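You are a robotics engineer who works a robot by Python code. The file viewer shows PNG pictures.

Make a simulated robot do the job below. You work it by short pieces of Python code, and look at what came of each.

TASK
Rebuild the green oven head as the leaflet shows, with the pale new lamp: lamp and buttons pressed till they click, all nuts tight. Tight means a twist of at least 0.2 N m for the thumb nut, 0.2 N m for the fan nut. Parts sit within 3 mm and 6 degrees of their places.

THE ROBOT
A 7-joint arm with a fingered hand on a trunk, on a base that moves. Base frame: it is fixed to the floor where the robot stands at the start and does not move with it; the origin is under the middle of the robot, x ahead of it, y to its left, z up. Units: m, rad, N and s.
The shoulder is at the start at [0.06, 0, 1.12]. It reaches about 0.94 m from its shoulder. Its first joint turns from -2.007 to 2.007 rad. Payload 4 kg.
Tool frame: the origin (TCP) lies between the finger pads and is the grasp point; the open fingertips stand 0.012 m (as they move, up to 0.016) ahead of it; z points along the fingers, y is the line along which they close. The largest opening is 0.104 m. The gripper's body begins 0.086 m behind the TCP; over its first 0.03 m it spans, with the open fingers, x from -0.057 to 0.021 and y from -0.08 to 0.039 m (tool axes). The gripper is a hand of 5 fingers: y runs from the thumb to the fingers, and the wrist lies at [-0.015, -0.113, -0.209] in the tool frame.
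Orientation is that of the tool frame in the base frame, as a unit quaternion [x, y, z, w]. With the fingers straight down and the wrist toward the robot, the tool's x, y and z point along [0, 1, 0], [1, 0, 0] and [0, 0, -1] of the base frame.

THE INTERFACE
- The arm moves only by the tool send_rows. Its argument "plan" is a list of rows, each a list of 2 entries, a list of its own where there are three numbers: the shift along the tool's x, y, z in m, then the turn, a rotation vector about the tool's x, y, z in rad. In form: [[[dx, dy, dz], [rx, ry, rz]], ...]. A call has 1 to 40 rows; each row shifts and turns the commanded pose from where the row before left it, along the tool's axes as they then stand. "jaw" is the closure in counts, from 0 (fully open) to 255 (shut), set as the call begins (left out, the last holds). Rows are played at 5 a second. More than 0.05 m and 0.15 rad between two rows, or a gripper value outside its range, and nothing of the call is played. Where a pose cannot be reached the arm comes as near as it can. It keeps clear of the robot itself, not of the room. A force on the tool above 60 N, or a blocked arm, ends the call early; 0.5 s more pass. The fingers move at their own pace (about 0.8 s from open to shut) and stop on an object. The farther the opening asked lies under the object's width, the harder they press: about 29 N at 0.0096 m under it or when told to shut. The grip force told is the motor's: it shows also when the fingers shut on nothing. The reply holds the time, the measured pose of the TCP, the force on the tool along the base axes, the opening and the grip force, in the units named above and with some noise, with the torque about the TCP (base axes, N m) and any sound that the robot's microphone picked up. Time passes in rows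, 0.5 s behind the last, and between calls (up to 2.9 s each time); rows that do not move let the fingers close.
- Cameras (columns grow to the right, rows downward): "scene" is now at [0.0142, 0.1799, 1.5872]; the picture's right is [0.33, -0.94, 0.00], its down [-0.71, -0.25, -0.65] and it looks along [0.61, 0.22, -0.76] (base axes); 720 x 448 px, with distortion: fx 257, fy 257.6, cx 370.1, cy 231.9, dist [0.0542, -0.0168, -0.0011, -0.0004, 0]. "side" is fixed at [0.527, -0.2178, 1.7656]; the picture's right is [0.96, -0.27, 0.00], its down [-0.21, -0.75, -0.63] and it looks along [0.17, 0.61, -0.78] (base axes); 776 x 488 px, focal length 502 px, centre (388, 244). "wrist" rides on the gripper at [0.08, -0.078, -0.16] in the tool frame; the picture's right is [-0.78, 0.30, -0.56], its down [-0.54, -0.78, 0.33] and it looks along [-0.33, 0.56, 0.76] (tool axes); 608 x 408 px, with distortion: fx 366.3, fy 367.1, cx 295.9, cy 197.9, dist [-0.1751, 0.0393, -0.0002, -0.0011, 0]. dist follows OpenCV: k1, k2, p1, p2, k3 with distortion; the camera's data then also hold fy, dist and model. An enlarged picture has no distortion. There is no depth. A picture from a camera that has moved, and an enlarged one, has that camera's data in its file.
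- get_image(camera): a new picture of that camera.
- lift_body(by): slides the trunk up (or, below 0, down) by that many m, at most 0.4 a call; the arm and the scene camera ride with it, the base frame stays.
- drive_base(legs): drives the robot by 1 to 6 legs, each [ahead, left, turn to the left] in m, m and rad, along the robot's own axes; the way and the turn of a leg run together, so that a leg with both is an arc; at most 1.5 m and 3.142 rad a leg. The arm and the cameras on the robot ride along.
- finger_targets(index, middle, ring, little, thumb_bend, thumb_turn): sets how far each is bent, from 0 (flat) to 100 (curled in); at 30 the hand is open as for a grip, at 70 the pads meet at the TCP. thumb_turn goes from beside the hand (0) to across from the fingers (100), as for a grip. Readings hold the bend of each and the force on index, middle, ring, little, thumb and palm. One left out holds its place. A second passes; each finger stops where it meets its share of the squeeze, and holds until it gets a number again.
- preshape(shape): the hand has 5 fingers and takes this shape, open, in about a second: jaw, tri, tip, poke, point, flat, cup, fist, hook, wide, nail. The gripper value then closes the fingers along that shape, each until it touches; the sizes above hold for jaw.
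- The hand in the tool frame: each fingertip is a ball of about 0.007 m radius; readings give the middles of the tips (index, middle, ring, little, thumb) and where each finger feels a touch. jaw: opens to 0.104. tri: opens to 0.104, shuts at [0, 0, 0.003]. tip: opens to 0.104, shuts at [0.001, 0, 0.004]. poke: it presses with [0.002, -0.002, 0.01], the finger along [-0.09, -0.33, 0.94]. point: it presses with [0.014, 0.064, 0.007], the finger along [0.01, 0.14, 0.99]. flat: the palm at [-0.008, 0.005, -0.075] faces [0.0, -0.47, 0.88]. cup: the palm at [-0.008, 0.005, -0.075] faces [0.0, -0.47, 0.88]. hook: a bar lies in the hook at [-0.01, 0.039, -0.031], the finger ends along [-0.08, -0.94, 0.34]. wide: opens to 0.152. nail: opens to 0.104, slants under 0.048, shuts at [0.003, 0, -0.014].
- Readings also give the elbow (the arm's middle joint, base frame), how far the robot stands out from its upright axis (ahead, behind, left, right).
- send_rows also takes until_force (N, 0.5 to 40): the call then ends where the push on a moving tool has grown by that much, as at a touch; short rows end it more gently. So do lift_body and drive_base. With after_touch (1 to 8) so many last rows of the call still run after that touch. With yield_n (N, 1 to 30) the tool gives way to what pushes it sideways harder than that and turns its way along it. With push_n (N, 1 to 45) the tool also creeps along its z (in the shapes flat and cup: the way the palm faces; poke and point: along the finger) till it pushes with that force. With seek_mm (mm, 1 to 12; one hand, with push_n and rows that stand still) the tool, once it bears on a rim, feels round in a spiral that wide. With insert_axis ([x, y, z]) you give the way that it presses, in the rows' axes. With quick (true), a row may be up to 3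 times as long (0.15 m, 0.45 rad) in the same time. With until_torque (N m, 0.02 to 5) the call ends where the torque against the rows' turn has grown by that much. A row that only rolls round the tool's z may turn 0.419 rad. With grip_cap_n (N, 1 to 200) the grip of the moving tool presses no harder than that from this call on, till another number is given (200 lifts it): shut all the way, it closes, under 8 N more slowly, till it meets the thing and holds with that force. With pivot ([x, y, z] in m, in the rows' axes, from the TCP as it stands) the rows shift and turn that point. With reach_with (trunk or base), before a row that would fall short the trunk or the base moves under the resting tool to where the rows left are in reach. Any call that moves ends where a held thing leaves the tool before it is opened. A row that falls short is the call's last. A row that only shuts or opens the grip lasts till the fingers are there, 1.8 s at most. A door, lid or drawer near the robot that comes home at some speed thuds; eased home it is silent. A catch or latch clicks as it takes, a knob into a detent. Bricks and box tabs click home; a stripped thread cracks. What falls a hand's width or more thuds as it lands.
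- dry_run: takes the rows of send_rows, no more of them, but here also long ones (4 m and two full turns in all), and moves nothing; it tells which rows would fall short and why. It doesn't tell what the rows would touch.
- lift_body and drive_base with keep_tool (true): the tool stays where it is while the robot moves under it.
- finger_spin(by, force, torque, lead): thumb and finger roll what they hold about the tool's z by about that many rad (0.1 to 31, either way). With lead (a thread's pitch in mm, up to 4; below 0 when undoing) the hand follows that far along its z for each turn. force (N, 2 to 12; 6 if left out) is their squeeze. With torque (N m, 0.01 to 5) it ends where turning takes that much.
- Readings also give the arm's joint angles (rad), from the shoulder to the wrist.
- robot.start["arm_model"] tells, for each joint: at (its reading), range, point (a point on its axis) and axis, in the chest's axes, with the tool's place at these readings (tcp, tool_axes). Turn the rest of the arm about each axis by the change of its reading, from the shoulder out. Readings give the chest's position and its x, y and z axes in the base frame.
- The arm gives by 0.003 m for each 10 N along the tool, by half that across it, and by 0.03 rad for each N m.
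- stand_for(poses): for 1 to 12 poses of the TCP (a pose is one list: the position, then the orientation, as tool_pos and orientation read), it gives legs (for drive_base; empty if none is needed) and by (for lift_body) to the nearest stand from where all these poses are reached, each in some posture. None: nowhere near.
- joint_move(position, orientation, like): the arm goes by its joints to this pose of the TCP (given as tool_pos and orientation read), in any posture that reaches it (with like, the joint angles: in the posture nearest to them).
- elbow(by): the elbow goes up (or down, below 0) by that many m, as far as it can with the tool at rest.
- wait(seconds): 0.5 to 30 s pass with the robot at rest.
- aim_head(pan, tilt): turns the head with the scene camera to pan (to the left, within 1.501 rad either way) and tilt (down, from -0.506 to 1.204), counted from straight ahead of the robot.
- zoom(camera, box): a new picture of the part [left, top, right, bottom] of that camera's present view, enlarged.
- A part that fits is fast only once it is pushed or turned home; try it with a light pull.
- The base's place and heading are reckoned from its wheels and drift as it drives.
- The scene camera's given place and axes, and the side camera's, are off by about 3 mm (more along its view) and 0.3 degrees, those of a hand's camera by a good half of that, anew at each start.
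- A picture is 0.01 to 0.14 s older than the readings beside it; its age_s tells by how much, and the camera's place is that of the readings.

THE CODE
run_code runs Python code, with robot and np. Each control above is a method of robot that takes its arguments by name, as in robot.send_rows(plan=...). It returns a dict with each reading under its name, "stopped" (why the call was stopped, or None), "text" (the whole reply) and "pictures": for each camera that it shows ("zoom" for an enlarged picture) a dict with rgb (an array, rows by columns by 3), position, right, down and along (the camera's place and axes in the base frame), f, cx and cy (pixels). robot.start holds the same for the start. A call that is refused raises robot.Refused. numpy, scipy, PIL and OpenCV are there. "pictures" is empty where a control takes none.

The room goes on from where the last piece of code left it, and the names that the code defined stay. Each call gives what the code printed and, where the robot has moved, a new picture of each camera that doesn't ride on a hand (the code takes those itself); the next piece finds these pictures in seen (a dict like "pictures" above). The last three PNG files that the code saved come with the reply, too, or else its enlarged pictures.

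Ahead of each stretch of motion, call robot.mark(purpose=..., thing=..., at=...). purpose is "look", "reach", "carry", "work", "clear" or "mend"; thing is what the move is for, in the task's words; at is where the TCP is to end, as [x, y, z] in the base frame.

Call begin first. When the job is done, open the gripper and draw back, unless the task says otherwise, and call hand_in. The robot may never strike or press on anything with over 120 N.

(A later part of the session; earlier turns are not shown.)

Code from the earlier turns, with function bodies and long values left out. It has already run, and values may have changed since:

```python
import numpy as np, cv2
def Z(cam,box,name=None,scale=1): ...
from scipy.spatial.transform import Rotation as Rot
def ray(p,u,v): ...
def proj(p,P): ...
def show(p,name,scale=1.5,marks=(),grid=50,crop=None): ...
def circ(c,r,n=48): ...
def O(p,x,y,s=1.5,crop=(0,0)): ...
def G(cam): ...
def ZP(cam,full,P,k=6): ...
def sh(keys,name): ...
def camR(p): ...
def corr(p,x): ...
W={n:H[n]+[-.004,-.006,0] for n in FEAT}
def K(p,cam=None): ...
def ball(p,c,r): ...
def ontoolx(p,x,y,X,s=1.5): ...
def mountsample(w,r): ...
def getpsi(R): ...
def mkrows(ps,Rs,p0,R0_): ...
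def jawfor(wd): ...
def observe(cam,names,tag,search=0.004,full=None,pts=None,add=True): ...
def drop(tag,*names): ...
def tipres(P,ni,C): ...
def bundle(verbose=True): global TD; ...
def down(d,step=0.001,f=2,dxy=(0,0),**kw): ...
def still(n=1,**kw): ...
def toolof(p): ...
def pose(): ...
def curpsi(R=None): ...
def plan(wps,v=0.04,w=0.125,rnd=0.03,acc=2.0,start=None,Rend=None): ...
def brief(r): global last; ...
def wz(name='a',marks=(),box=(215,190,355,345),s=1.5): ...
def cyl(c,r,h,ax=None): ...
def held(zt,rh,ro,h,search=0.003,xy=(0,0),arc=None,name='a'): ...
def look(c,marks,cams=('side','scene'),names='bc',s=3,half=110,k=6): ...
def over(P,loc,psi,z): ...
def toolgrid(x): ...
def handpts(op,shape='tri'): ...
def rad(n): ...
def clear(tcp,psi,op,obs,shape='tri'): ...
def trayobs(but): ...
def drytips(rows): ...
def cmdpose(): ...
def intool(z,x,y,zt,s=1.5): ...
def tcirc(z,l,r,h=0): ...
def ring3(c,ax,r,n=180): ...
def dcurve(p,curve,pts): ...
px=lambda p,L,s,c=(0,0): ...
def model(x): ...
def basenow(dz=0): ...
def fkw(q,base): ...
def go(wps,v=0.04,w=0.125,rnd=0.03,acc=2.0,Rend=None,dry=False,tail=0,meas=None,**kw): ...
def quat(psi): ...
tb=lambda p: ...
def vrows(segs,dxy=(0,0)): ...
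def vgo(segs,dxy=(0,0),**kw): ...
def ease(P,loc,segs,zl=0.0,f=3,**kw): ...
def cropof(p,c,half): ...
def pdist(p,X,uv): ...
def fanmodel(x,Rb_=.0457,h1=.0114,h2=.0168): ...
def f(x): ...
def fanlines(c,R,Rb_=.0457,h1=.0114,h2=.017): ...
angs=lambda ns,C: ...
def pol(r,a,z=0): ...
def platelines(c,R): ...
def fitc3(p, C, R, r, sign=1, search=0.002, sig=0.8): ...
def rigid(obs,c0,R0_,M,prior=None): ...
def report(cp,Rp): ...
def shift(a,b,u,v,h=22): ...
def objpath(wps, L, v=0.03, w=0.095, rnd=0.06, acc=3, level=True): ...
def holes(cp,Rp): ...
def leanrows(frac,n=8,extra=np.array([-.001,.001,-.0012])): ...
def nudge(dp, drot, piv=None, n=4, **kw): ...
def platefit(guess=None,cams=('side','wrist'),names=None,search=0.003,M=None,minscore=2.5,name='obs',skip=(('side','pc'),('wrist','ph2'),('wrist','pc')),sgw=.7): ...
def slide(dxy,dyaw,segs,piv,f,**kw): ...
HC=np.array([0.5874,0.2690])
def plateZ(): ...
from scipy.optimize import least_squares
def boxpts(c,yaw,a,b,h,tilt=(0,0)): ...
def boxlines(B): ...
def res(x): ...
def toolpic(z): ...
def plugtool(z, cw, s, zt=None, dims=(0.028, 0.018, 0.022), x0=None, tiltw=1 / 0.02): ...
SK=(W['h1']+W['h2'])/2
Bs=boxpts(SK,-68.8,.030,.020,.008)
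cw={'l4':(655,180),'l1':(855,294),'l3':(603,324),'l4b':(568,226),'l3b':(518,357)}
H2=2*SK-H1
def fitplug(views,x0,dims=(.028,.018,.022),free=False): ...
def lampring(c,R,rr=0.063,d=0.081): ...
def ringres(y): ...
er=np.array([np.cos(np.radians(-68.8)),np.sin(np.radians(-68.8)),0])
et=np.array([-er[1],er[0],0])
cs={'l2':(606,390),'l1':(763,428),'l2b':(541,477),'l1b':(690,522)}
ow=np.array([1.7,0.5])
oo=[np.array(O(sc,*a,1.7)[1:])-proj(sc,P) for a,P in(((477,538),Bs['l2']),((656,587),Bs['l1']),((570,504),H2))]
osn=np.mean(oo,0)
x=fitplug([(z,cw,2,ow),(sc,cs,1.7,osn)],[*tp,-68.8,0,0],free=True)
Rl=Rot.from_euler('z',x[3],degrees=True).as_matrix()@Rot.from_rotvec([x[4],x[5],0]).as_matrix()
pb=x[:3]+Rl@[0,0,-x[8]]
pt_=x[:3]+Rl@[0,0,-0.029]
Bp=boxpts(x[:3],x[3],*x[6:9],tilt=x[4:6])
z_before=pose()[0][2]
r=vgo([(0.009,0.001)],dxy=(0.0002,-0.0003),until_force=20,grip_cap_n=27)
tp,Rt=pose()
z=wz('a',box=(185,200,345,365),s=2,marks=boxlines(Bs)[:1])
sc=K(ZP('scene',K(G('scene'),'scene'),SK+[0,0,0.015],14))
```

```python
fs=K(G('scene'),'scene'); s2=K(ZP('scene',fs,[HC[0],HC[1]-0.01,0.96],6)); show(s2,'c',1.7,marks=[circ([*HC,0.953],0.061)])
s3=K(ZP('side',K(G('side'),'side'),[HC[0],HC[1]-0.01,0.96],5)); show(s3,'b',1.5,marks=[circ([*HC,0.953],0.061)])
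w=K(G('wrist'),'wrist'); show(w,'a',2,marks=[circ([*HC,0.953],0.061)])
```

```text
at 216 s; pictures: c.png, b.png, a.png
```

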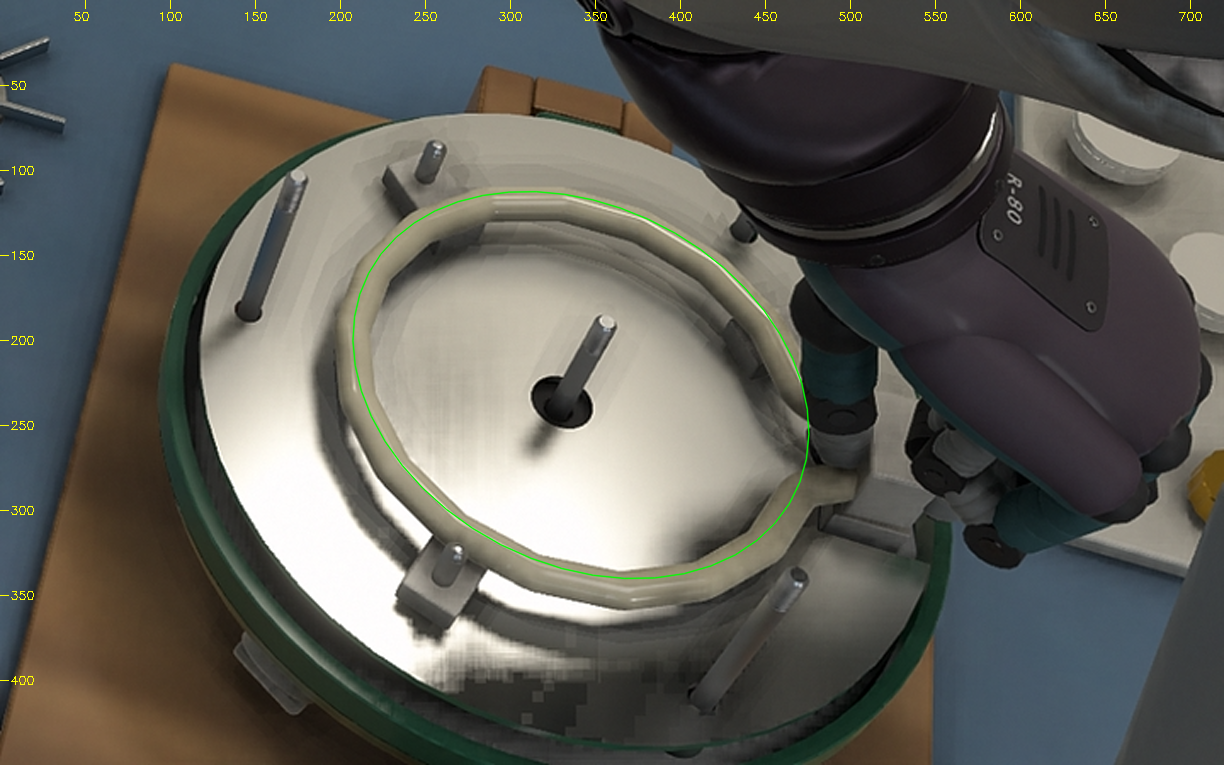

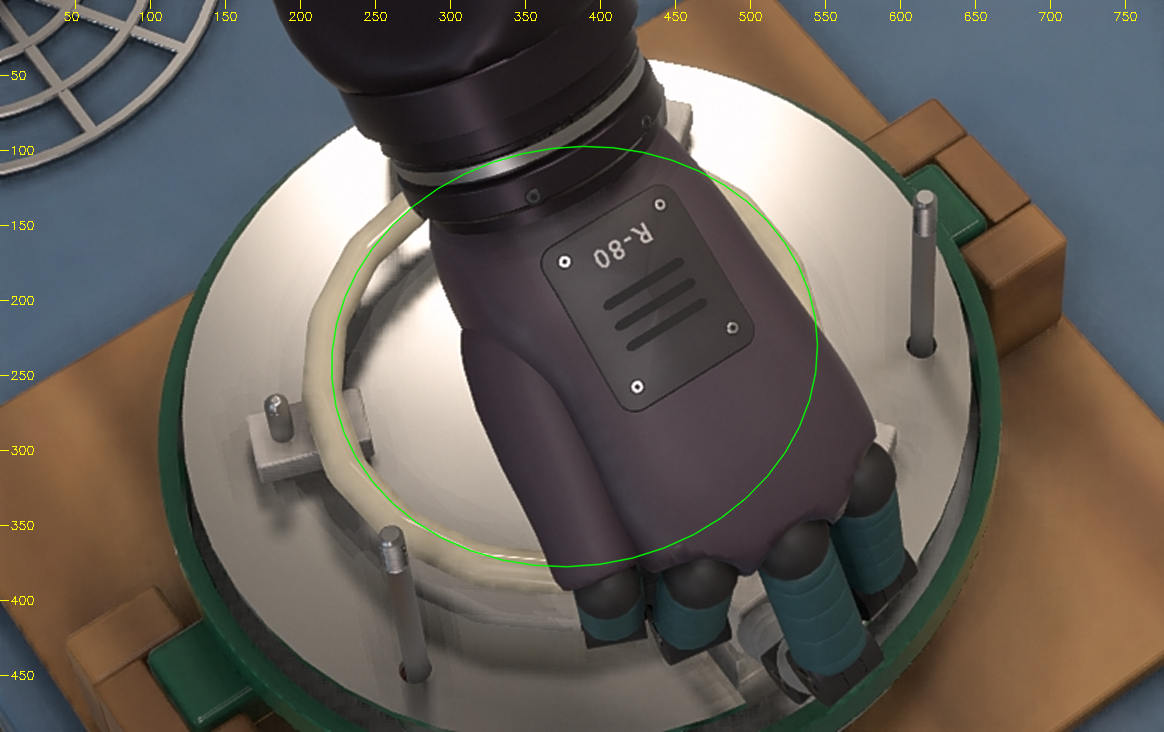

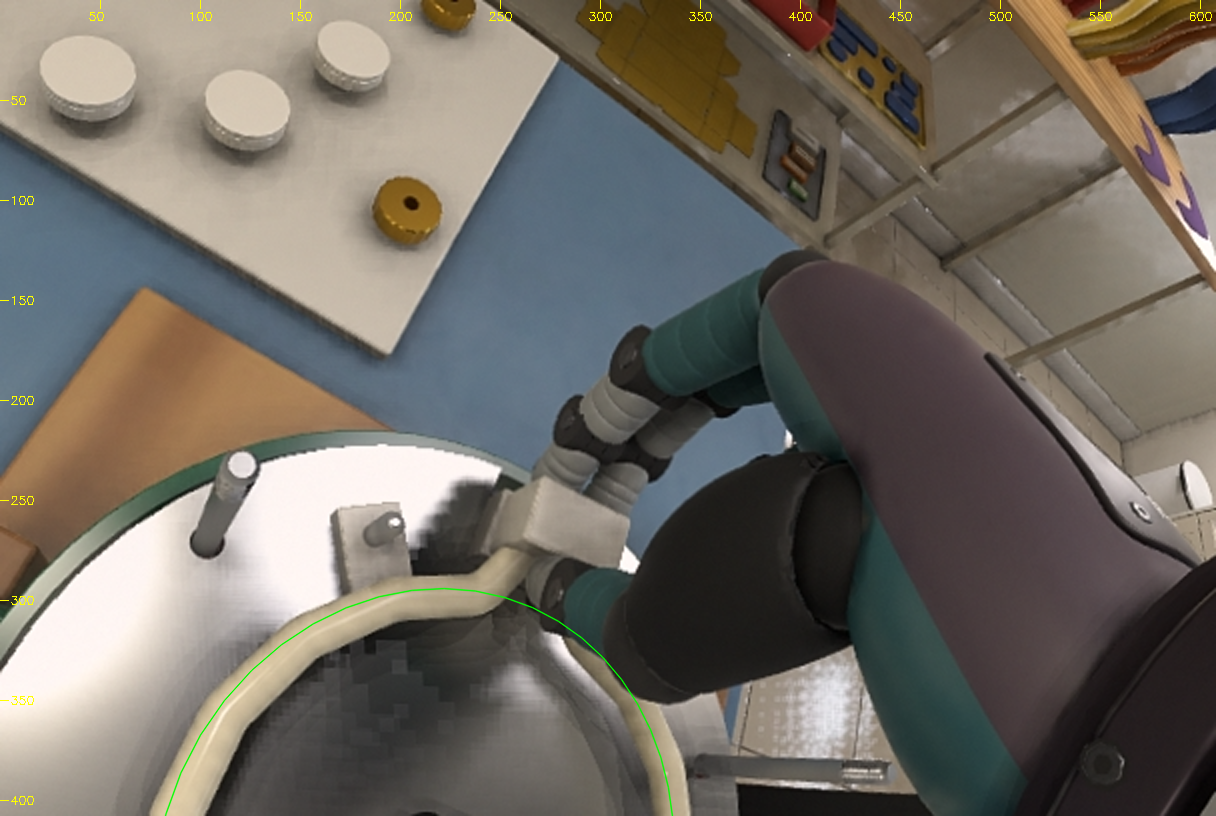

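```python
pc,Rc=cmdpose(); print(pc,last['tool_pos'])
up=last['tool_pos'][2]-pc[2]+0.0015
r=vgo([(-up,0.002)],dxy=(-0.0005,-0.0003))
r=still(3)
print(pose()[0],cmdpose()[0])
sc=K(ZP('scene',K(G('scene'),'scene'),SK+[0,0,0.015],14)); show(sc,'b',1.7)
fs=K(G('scene'),'scene'); s2=K(ZP('scene',fs,[HC[0],HC[1]-0.01,0.96],6)); show(s2,'c',1.7,marks=[circ([*HC,0.953],0.061)])
```

```text
[0.6154 0.1929 0.9536] [0.6149, 0.192, 0.9609]
t=217.4 p=[0.6145 0.1927 0.9618] psi=-70.8 tilt=[0.013 0.029] F=[-0.8, -1.1, -1.0] T=[-0.02, -0.01, 0.08] w=0.0108 gf=26.5 ff=[12.2, 14.4, 0.0, 0.0, 24.8, 0.0]
   ! ['touch: [[0.0092, 0.0078, 0.0045], [-0.0098, 0.0092, 0.0036], -, -, [-0.0012, -0.0092, 0.0027]]']
t=218.0 p=[0.6144 0.1926 0.9619] psi=-70.8 tilt=[0.011 0.03 ] F=[-0.3, -2.2, -3.0] T=[-0.04, 0.0, 0.13] w=0.0108 gf=27.0 ff=[11.8, 14.1, 0.0, 0.0, 24.2, 0.0]
   ! ['mean force: [-0.11, -1.79, -3.3]', 'touch: [[0.0087, 0.0077, 0.0033], [-0.0097, 0.009, 0.0042], -, -, [0.0005, -0.0088, 0.0032]]']
[0.6147 0.1921 0.9619] [0.6154 0.1926 0.9627]
at 218 s; pictures: scene, side, b.png, c.png
```

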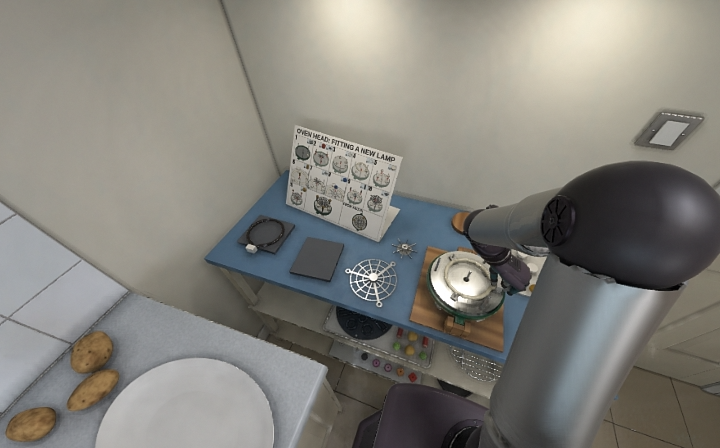

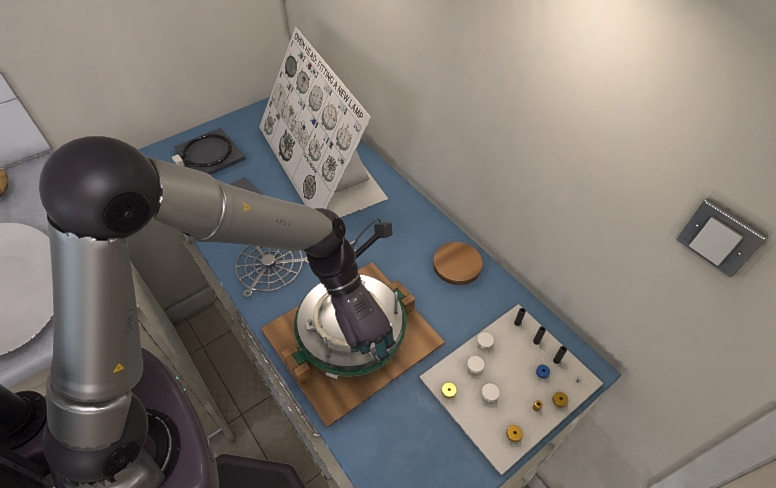

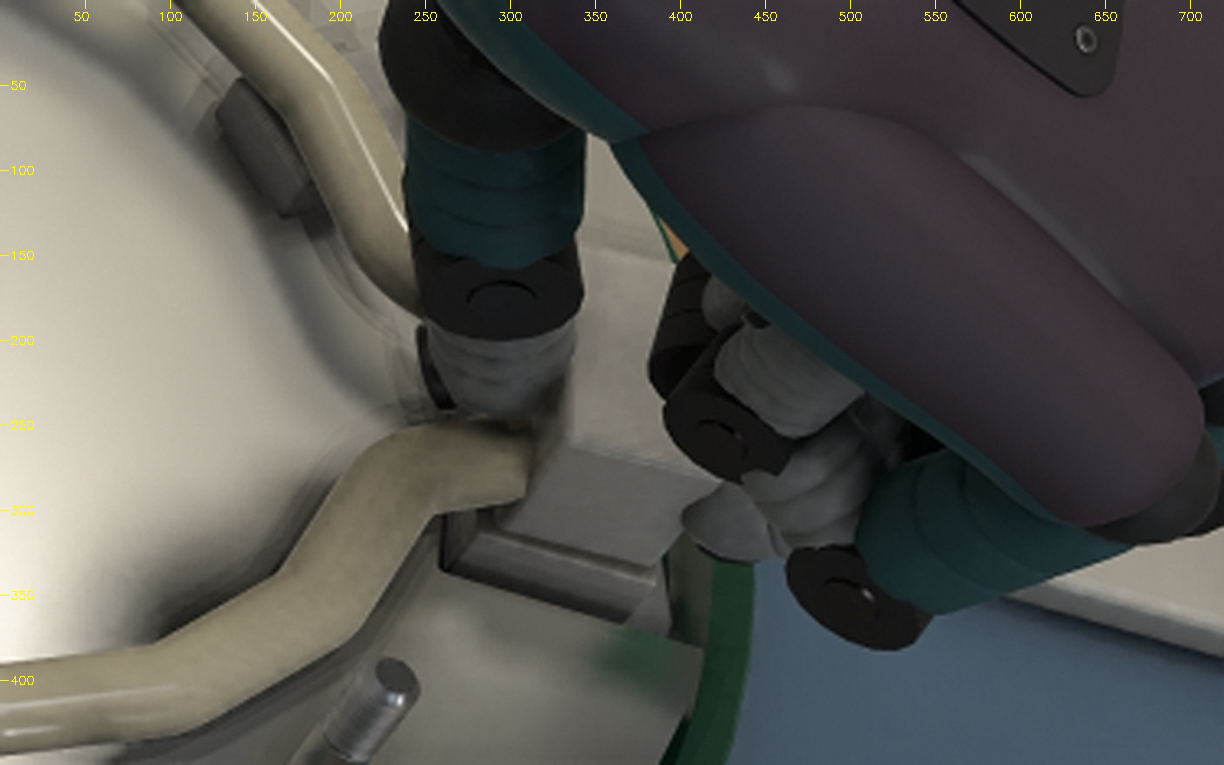

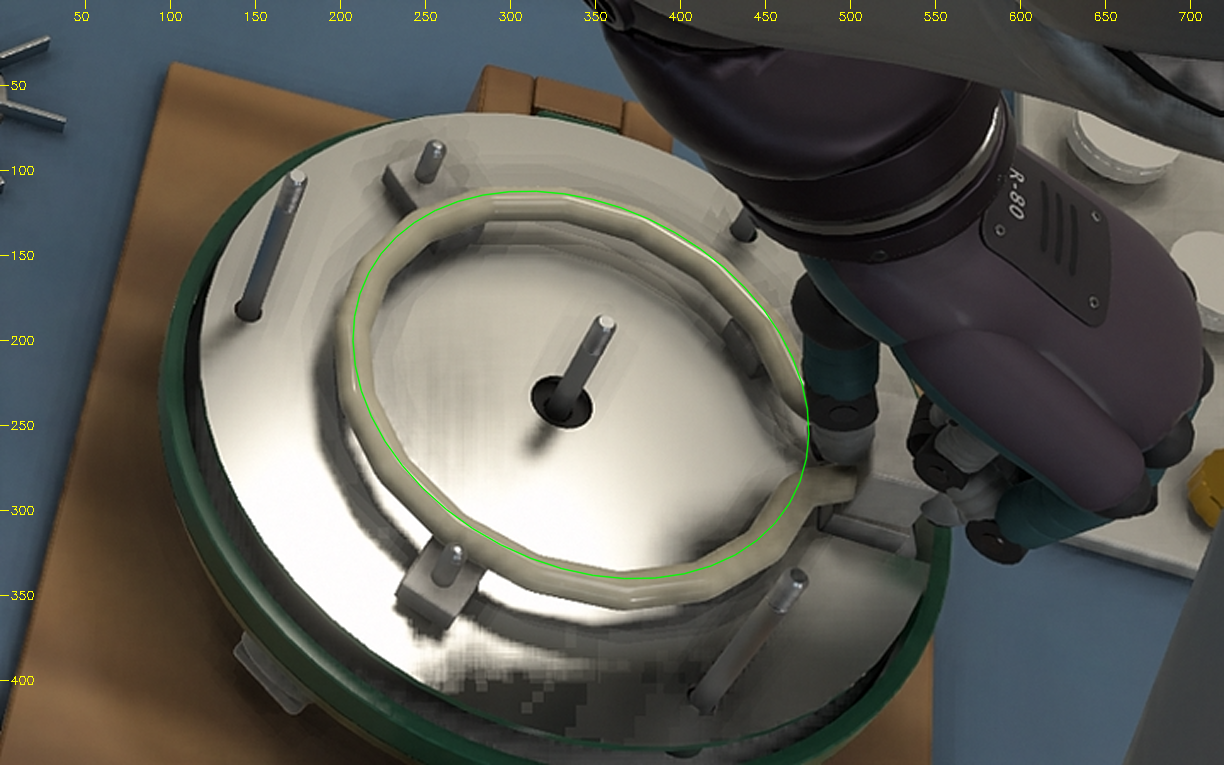

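```python
robot.mark(purpose='clear',thing='pale new lamp',at=[0.615,0.192,1.05])
r=still(1,jaw=jawfor(0.03))
fs=K(G('scene'),'scene'); s2=K(ZP('scene',fs,[HC[0],HC[1]-0.01,0.955],7)); show(s2,'c',1.7,grid=0)
s3=K(ZP('side',K(G('side'),'side'),[HC[0],HC[1]-0.01,0.955],6)); show(s3,'b',1.6,grid=0)
z=K(Z('wrist',(60,190,390,408)),'wrist'); show(z,'a',2,grid=0); print(pose()[0])
```

```text
t=219.5 p=[0.6148 0.1932 0.9635] psi=-71.0 tilt=[0.011 0.03 ] F=[-0.3, 0.6, -0.3] T=[-0.02, -0.02, 0.02] w=0.0322 gf=0.2 ff=[0.0, 0.0, 0.0, 0.0, 0.0, 0.0]
   ! ['mean force: [-0.15, -0.5, -0.9]']
[0.6162 0.1936 0.9627]
at 219 s; pictures: scene, side, c.png, b.png, a.png
```

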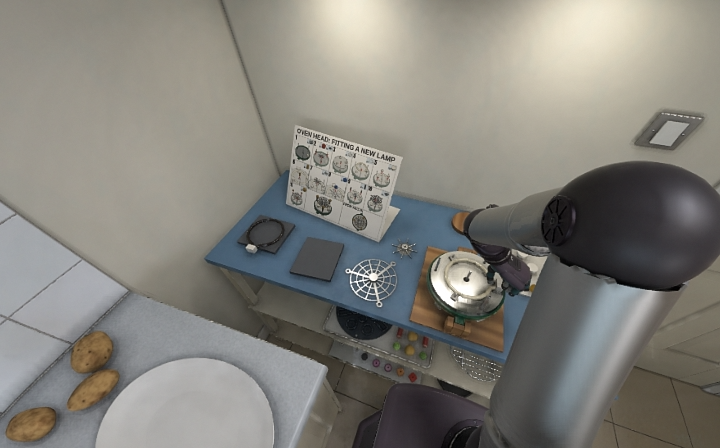

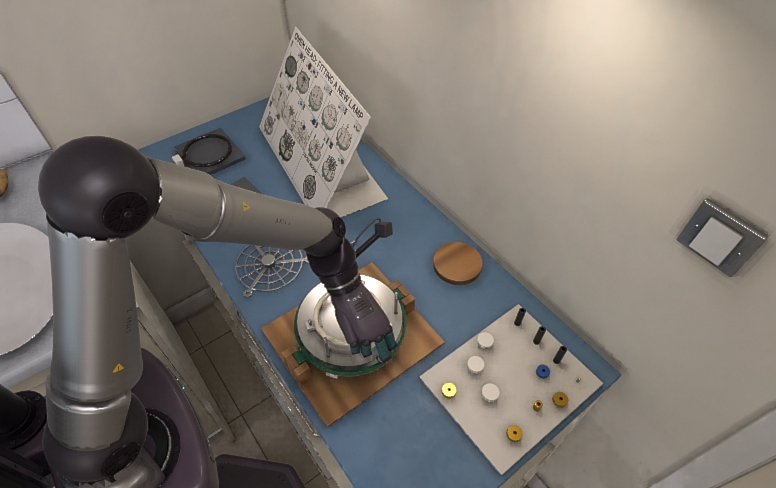

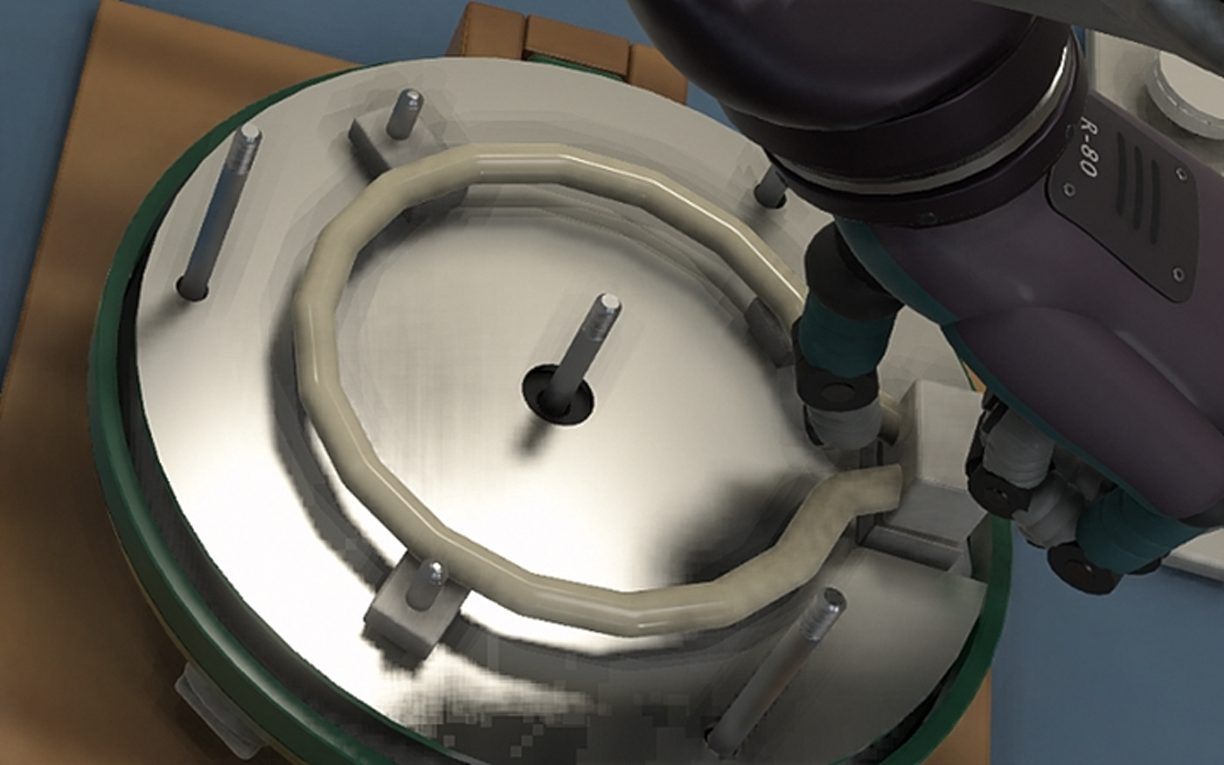

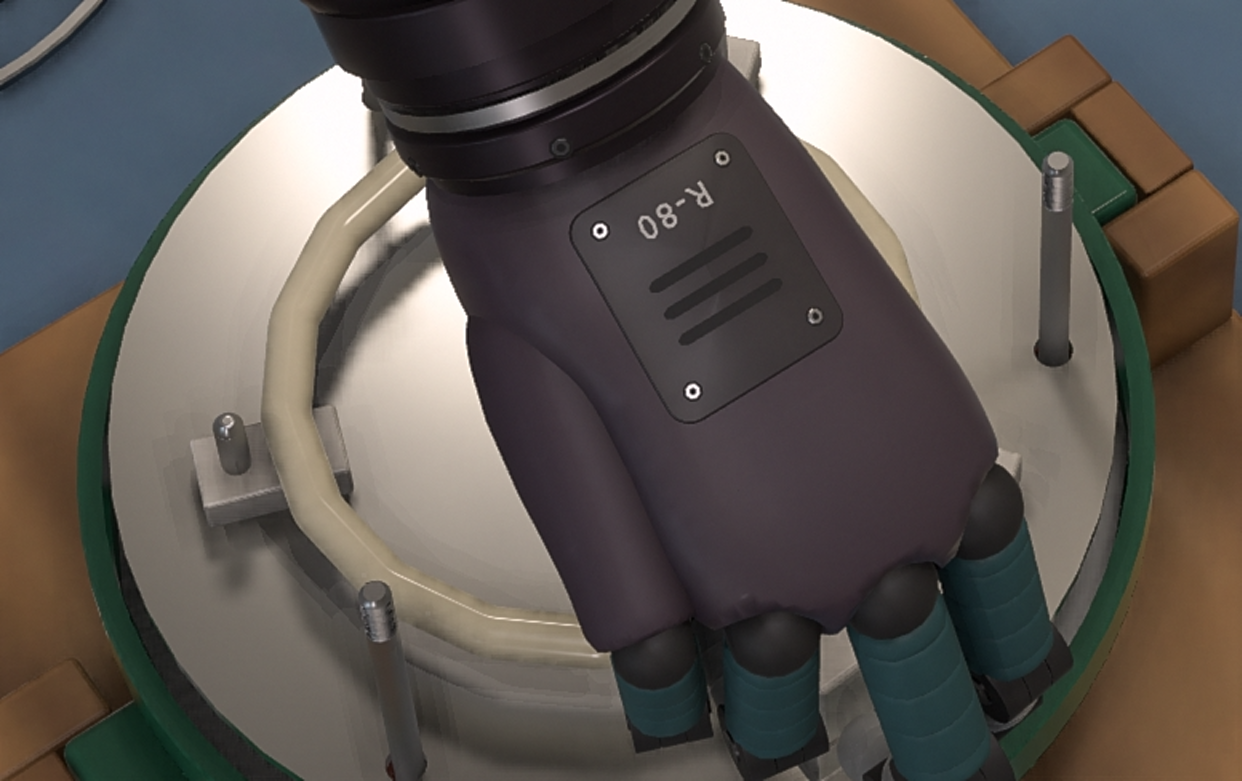

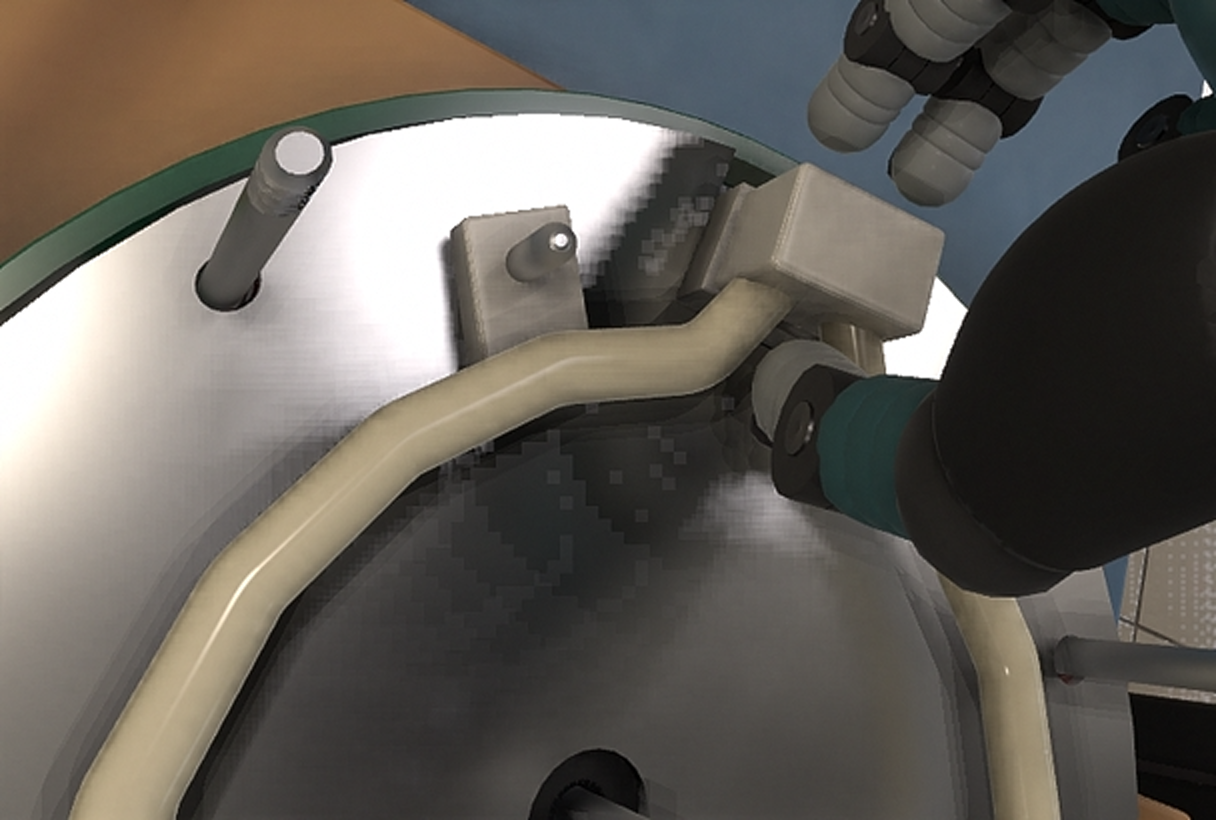

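```python
def raydist(p,uv,C):
    o,d=ray(p,*uv); V=C-o; t=V@d; return np.linalg.norm(V-np.outer(t,d),axis=1).min()
sil={'scene':(s2,1.7,[(293,305),(300,390),(340,478),(520,615),(638,637),(742,618),(322,232),(375,177),(462,145),(562,144),(652,170),(745,222)],[(337,378),(378,455),(443,520),(533,572),(633,592),(712,582),(357,250),(404,208),(475,184),(553,183),(637,205),(715,250)]),
'side':(s3,1.6,[(320,220),(272,312),(262,420),(293,522),(483,656),(895,235)],[(362,240),(321,320),(313,415),(338,498),(402,566),(494,608)]),
'wrist':(z,2,[(538,336),(380,408),(212,565),(75,805),(1040,670)],[(557,407),(423,472),(285,607),(178,815),(980,685)])}
refs={'scene':[((610,301),'shaft'),((251,131),'postL'),((832,599),'postN')],'side':[((1058,160),'postF'),((374,590),'postN')],'wrist':[((299,152),'postF')]}
off={}
for k,(p,s_,a,b) in sil.items():
    oo=[np.array(O(p,*uv,s_)[1:])-proj(p,W[n]) for uv,n in refs[k]]; off[k]=np.mean(oo,0); print(k,np.round(oo,1))
def rr(y,use):
    R=Rot.from_rotvec([y[3],y[4],0]).as_matrix(); C=y[:3]+circ([0,0,0],y[5],720)@R.T; e=[]
    for k in use:
        p,s_,a,b=sil[k]
        for uv in a+b: e.append((raydist(p,np.array(O(p,*uv,s_)[1:])-off[k],C)-y[6])*1000)
    return np.array(e)
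for use in (['scene','side','wrist'],['scene','side'],['scene','wrist']):
    sol=least_squares(rr,[0.585,0.268,0.953,0,0,0.062,0.005],args=(use,),x_scale=[.001]*3+[.01]*2+[.001]*2,diff_step=None); y=sol.x; print(use,y[:3].round(4),'off mm',((y[:2]-W['shaft'][:2])*1000).round(1),np.degrees(y[3:5]).round(1),y[5:].round(4),sol.fun.std().round(2))
```

```text
scene [[ 0.   0.6]
 [ 0.9  0.2]
 [-2.1  2.1]]
side [[-0.1  1.1]
 [-1.5 -1.2]]
wrist [[-4.  -2.2]]
['scene', 'side', 'wrist'] [0.5842 0.2677 0.9533] off mm [-3.4 -1.5] [ 0.1 -0.4] [0.0607 0.0048] 0.32
['scene', 'side'] [0.5845 0.2676 0.953 ] off mm [-3.1 -1.6] [ 0.1 -0. ] [0.061  0.0048] 0.31
['scene', 'wrist'] [0.5841 0.2678 0.9535] off mm [-3.5 -1.4] [ 0.2 -0.2] [0.0607 0.0049] 0.25
at 219 s; pictures: none, as the robot has not moved
```

```python
z=K(Z('wrist',(232,228,328,296)),'wrist'); 
Bn=boxpts(SK+[0,0,0.0215],-68.8,.028,.018,.0215)
show(z,'a',2,grid=0,marks=boxlines(Bn)+boxlines(Bs)[:1])
sc=K(ZP('scene',K(G('scene'),'scene'),SK+[0,0,0.01],20)); show(sc,'b',1.7,grid=0,marks=boxlines(Bn)+boxlines(Bs)[:1])
lf=Z('scene',(340,203,382,237)); show(lf,'c',1.7,grid=0)
```

```text
at 219 s; pictures: a.png, b.png, c.png
```

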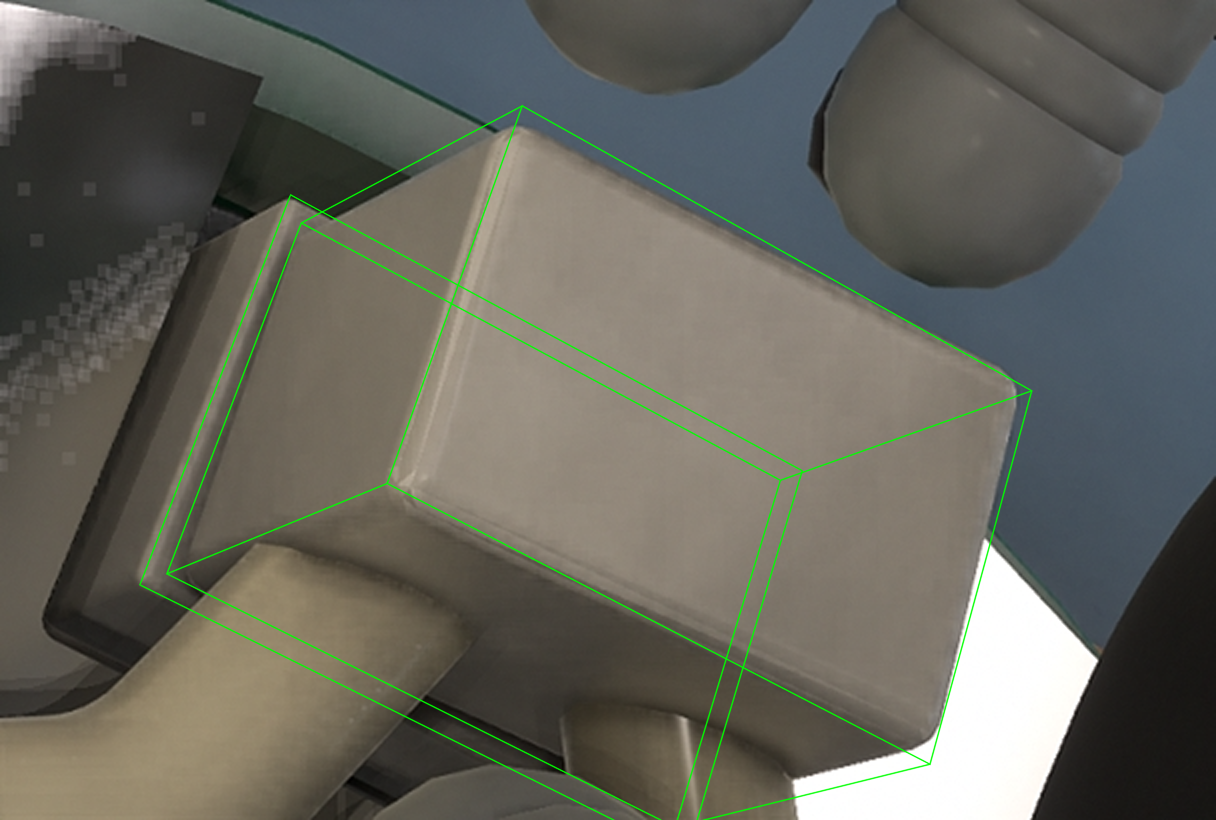

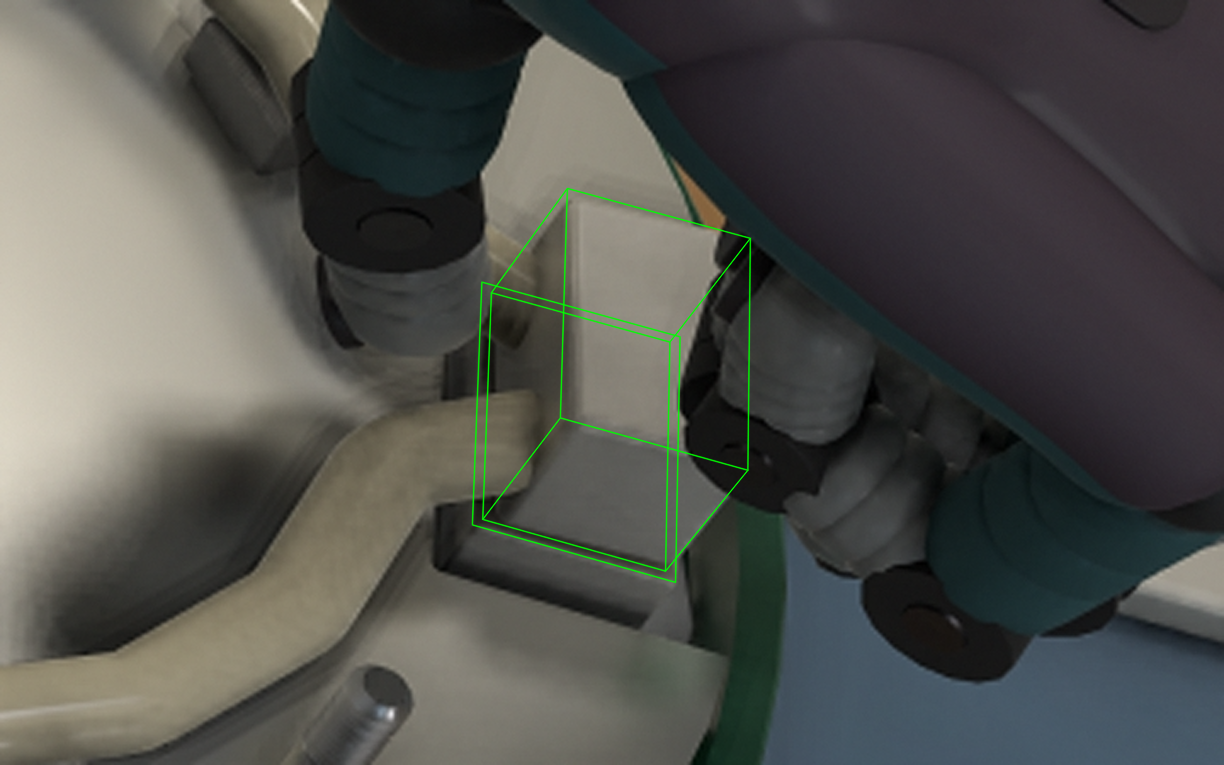

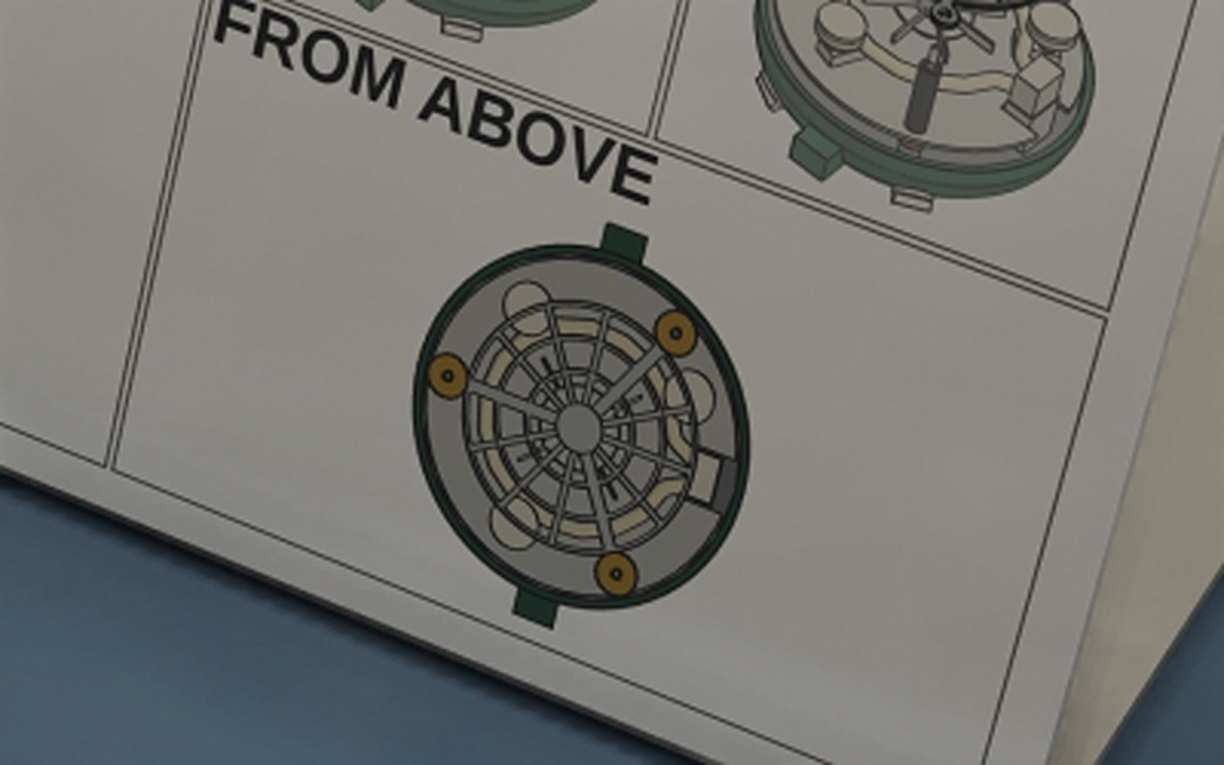

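```python
robot.mark(purpose='mend',thing='pale new lamp',at=[0.616,0.1934,0.9635])
def ringshot(name='c'):
    fs=K(G('scene'),'scene'); s2=K(ZP('scene',fs,[HC[0],HC[1]-0.01,0.955],7)); 
    show(s2,name,1.7,grid=0,marks=[circ([*W['shaft'][:2],0.9533],0.0608)]); return s2
r=still(1,jaw=255,grip_cap_n=27)
r=nudge([0,0,0],np.radians([0,0,-6]),piv=[SK[0],SK[1],0.96],n=6,until_torque=0.25)
r=still(2)
s2=ringshot()
z=K(Z('wrist',(232,228,328,296)),'wrist'); show(z,'a',2,grid=0,marks=boxlines(Bn)[:1]+boxlines(Bs)[:1])
```

```text
t=220.9 p=[0.6152 0.1934 0.9631] psi=-70.9 tilt=[0.011 0.03 ] F=[1.6, 0.1, 0.1] T=[-0.01, 0.02, 0.0] w=0.0152 gf=27.1 ff=[12.4, 11.9, 0.0, 0.0, 24.2, 0.0]
   ! ['mean force: [0.37, -0.33, -0.06]', 'touch: [[0.0081, 0.0095, 0.0033], [-0.0093, 0.0108, 0.0022], -, -, [0.0, -0.0091, 0.0019]]']
t=222.4 p=[0.6162 0.1917 0.9634] psi=-76.7 tilt=[0.01  0.033] F=[2.2, 1.1, 1.3] T=[0.01, -0.07, 0.14] w=0.0122 gf=26.9 ff=[11.4, 15.3, 0.1, 0.0, 26.3, 0.0]
   ! ['touch: [[0.0085, 0.007, 0.0028], [-0.0117, 0.0097, 0.0036], -, -, [-0.0007, -0.0091, 0.0023]]']
t=223.0 p=[0.6158 0.1919 0.9634] psi=-76.8 tilt=[0.008 0.033] F=[1.3, 0.0, 1.4] T=[-0.02, -0.02, 0.12] w=0.0122 gf=27.4 ff=[11.8, 14.8, 0.1, 0.1, 25.8, 0.0]
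   ! ['mean force: [2.4, 0.09, 1.16]', 'touch: [[0.0087, 0.0069, 0.0047], [-0.0101, 0.0113, 0.0037], -, -, [-0.0009, -0.0095, 0.002]]']
at 223 s; pictures: scene, side, c.png, a.png
```

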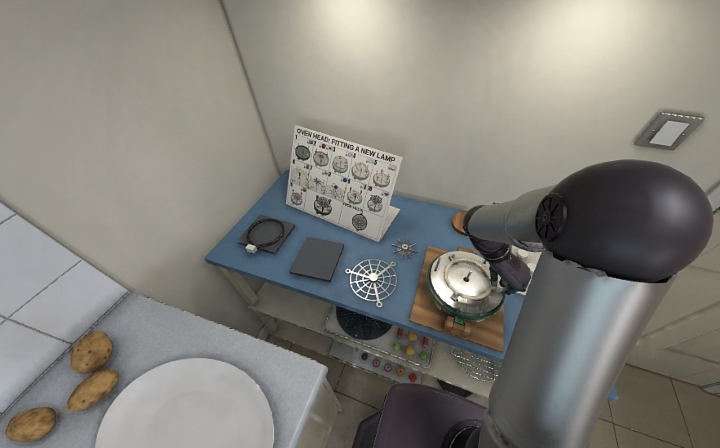

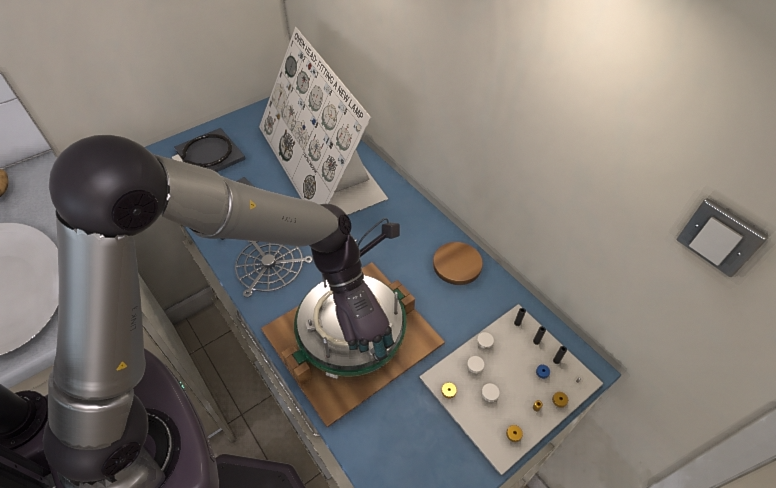

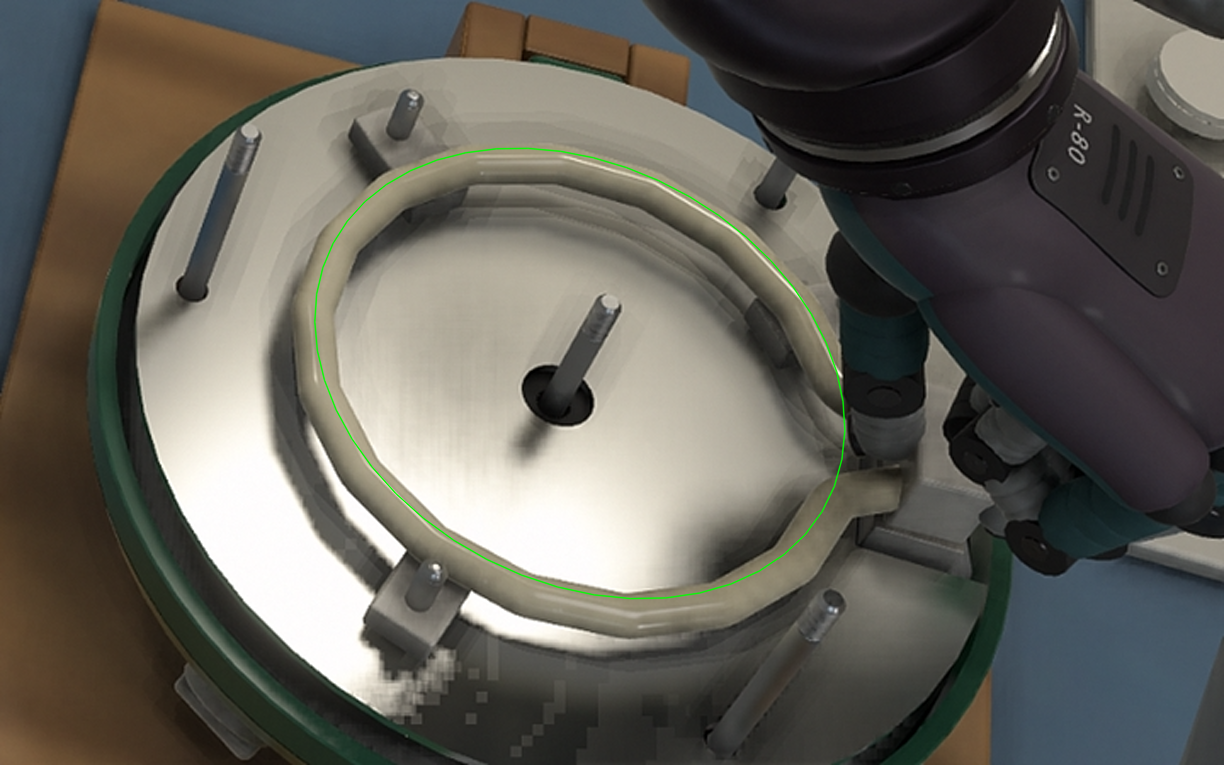

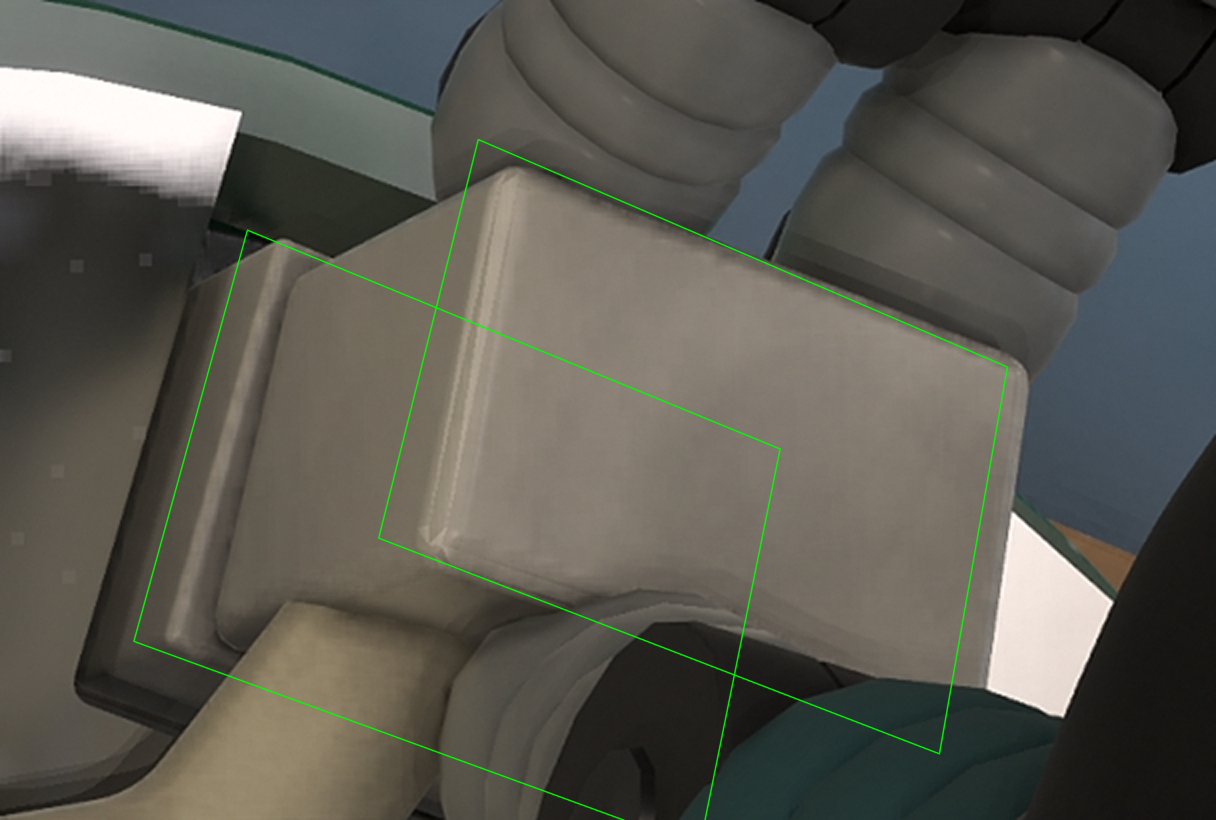

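```python
r=nudge([0.0005,0,0],np.radians([0,0,5.8]),piv=[SK[0],SK[1],0.96],n=3)
s2a=s2
r=vgo([(-0.006,0.001)],until_force=12)
print(r.get('heard'))
s2=ringshot()
sc=K(ZP('scene',K(G('scene'),'scene'),SK+[0,0,0.01],14)); show(sc,'b',1.7,grid=0,marks=boxlines(Bs)[:1])
```

```text
t=224.0 p=[0.6149 0.1913 0.9634] psi=-71.4 tilt=[0.007 0.03 ] F=[-1.3, 0.4, 2.0] T=[-0.05, -0.02, 0.03] w=0.0122 gf=27.2 ff=[13.0, 12.7, 0.0, 0.1, 26.2, 0.0]
   ! ['touch: [[0.0091, 0.0086, 0.0045], [-0.0092, 0.01, 0.0037], -, -, [-0.0007, -0.0095, 0.0023]]']
t=225.4 p=[0.6161 0.1925 0.9683] psi=-71.4 tilt=[0.009 0.032] F=[-0.7, 1.0, -1.6] T=[-0.01, 0.04, -0.01] w=0.0113 gf=27.2 ff=[13.8, 10.7, 0.0, 0.0, 25.7, 0.0]
   ! ['touch: [[0.0096, 0.0091, 0.0037], [-0.0096, 0.0079, 0.0027], -, -, [0.0024, -0.0101, 0.0017]]', 'heard: pop']
pop
at 225 s; pictures: scene, side, c.png, b.png
```

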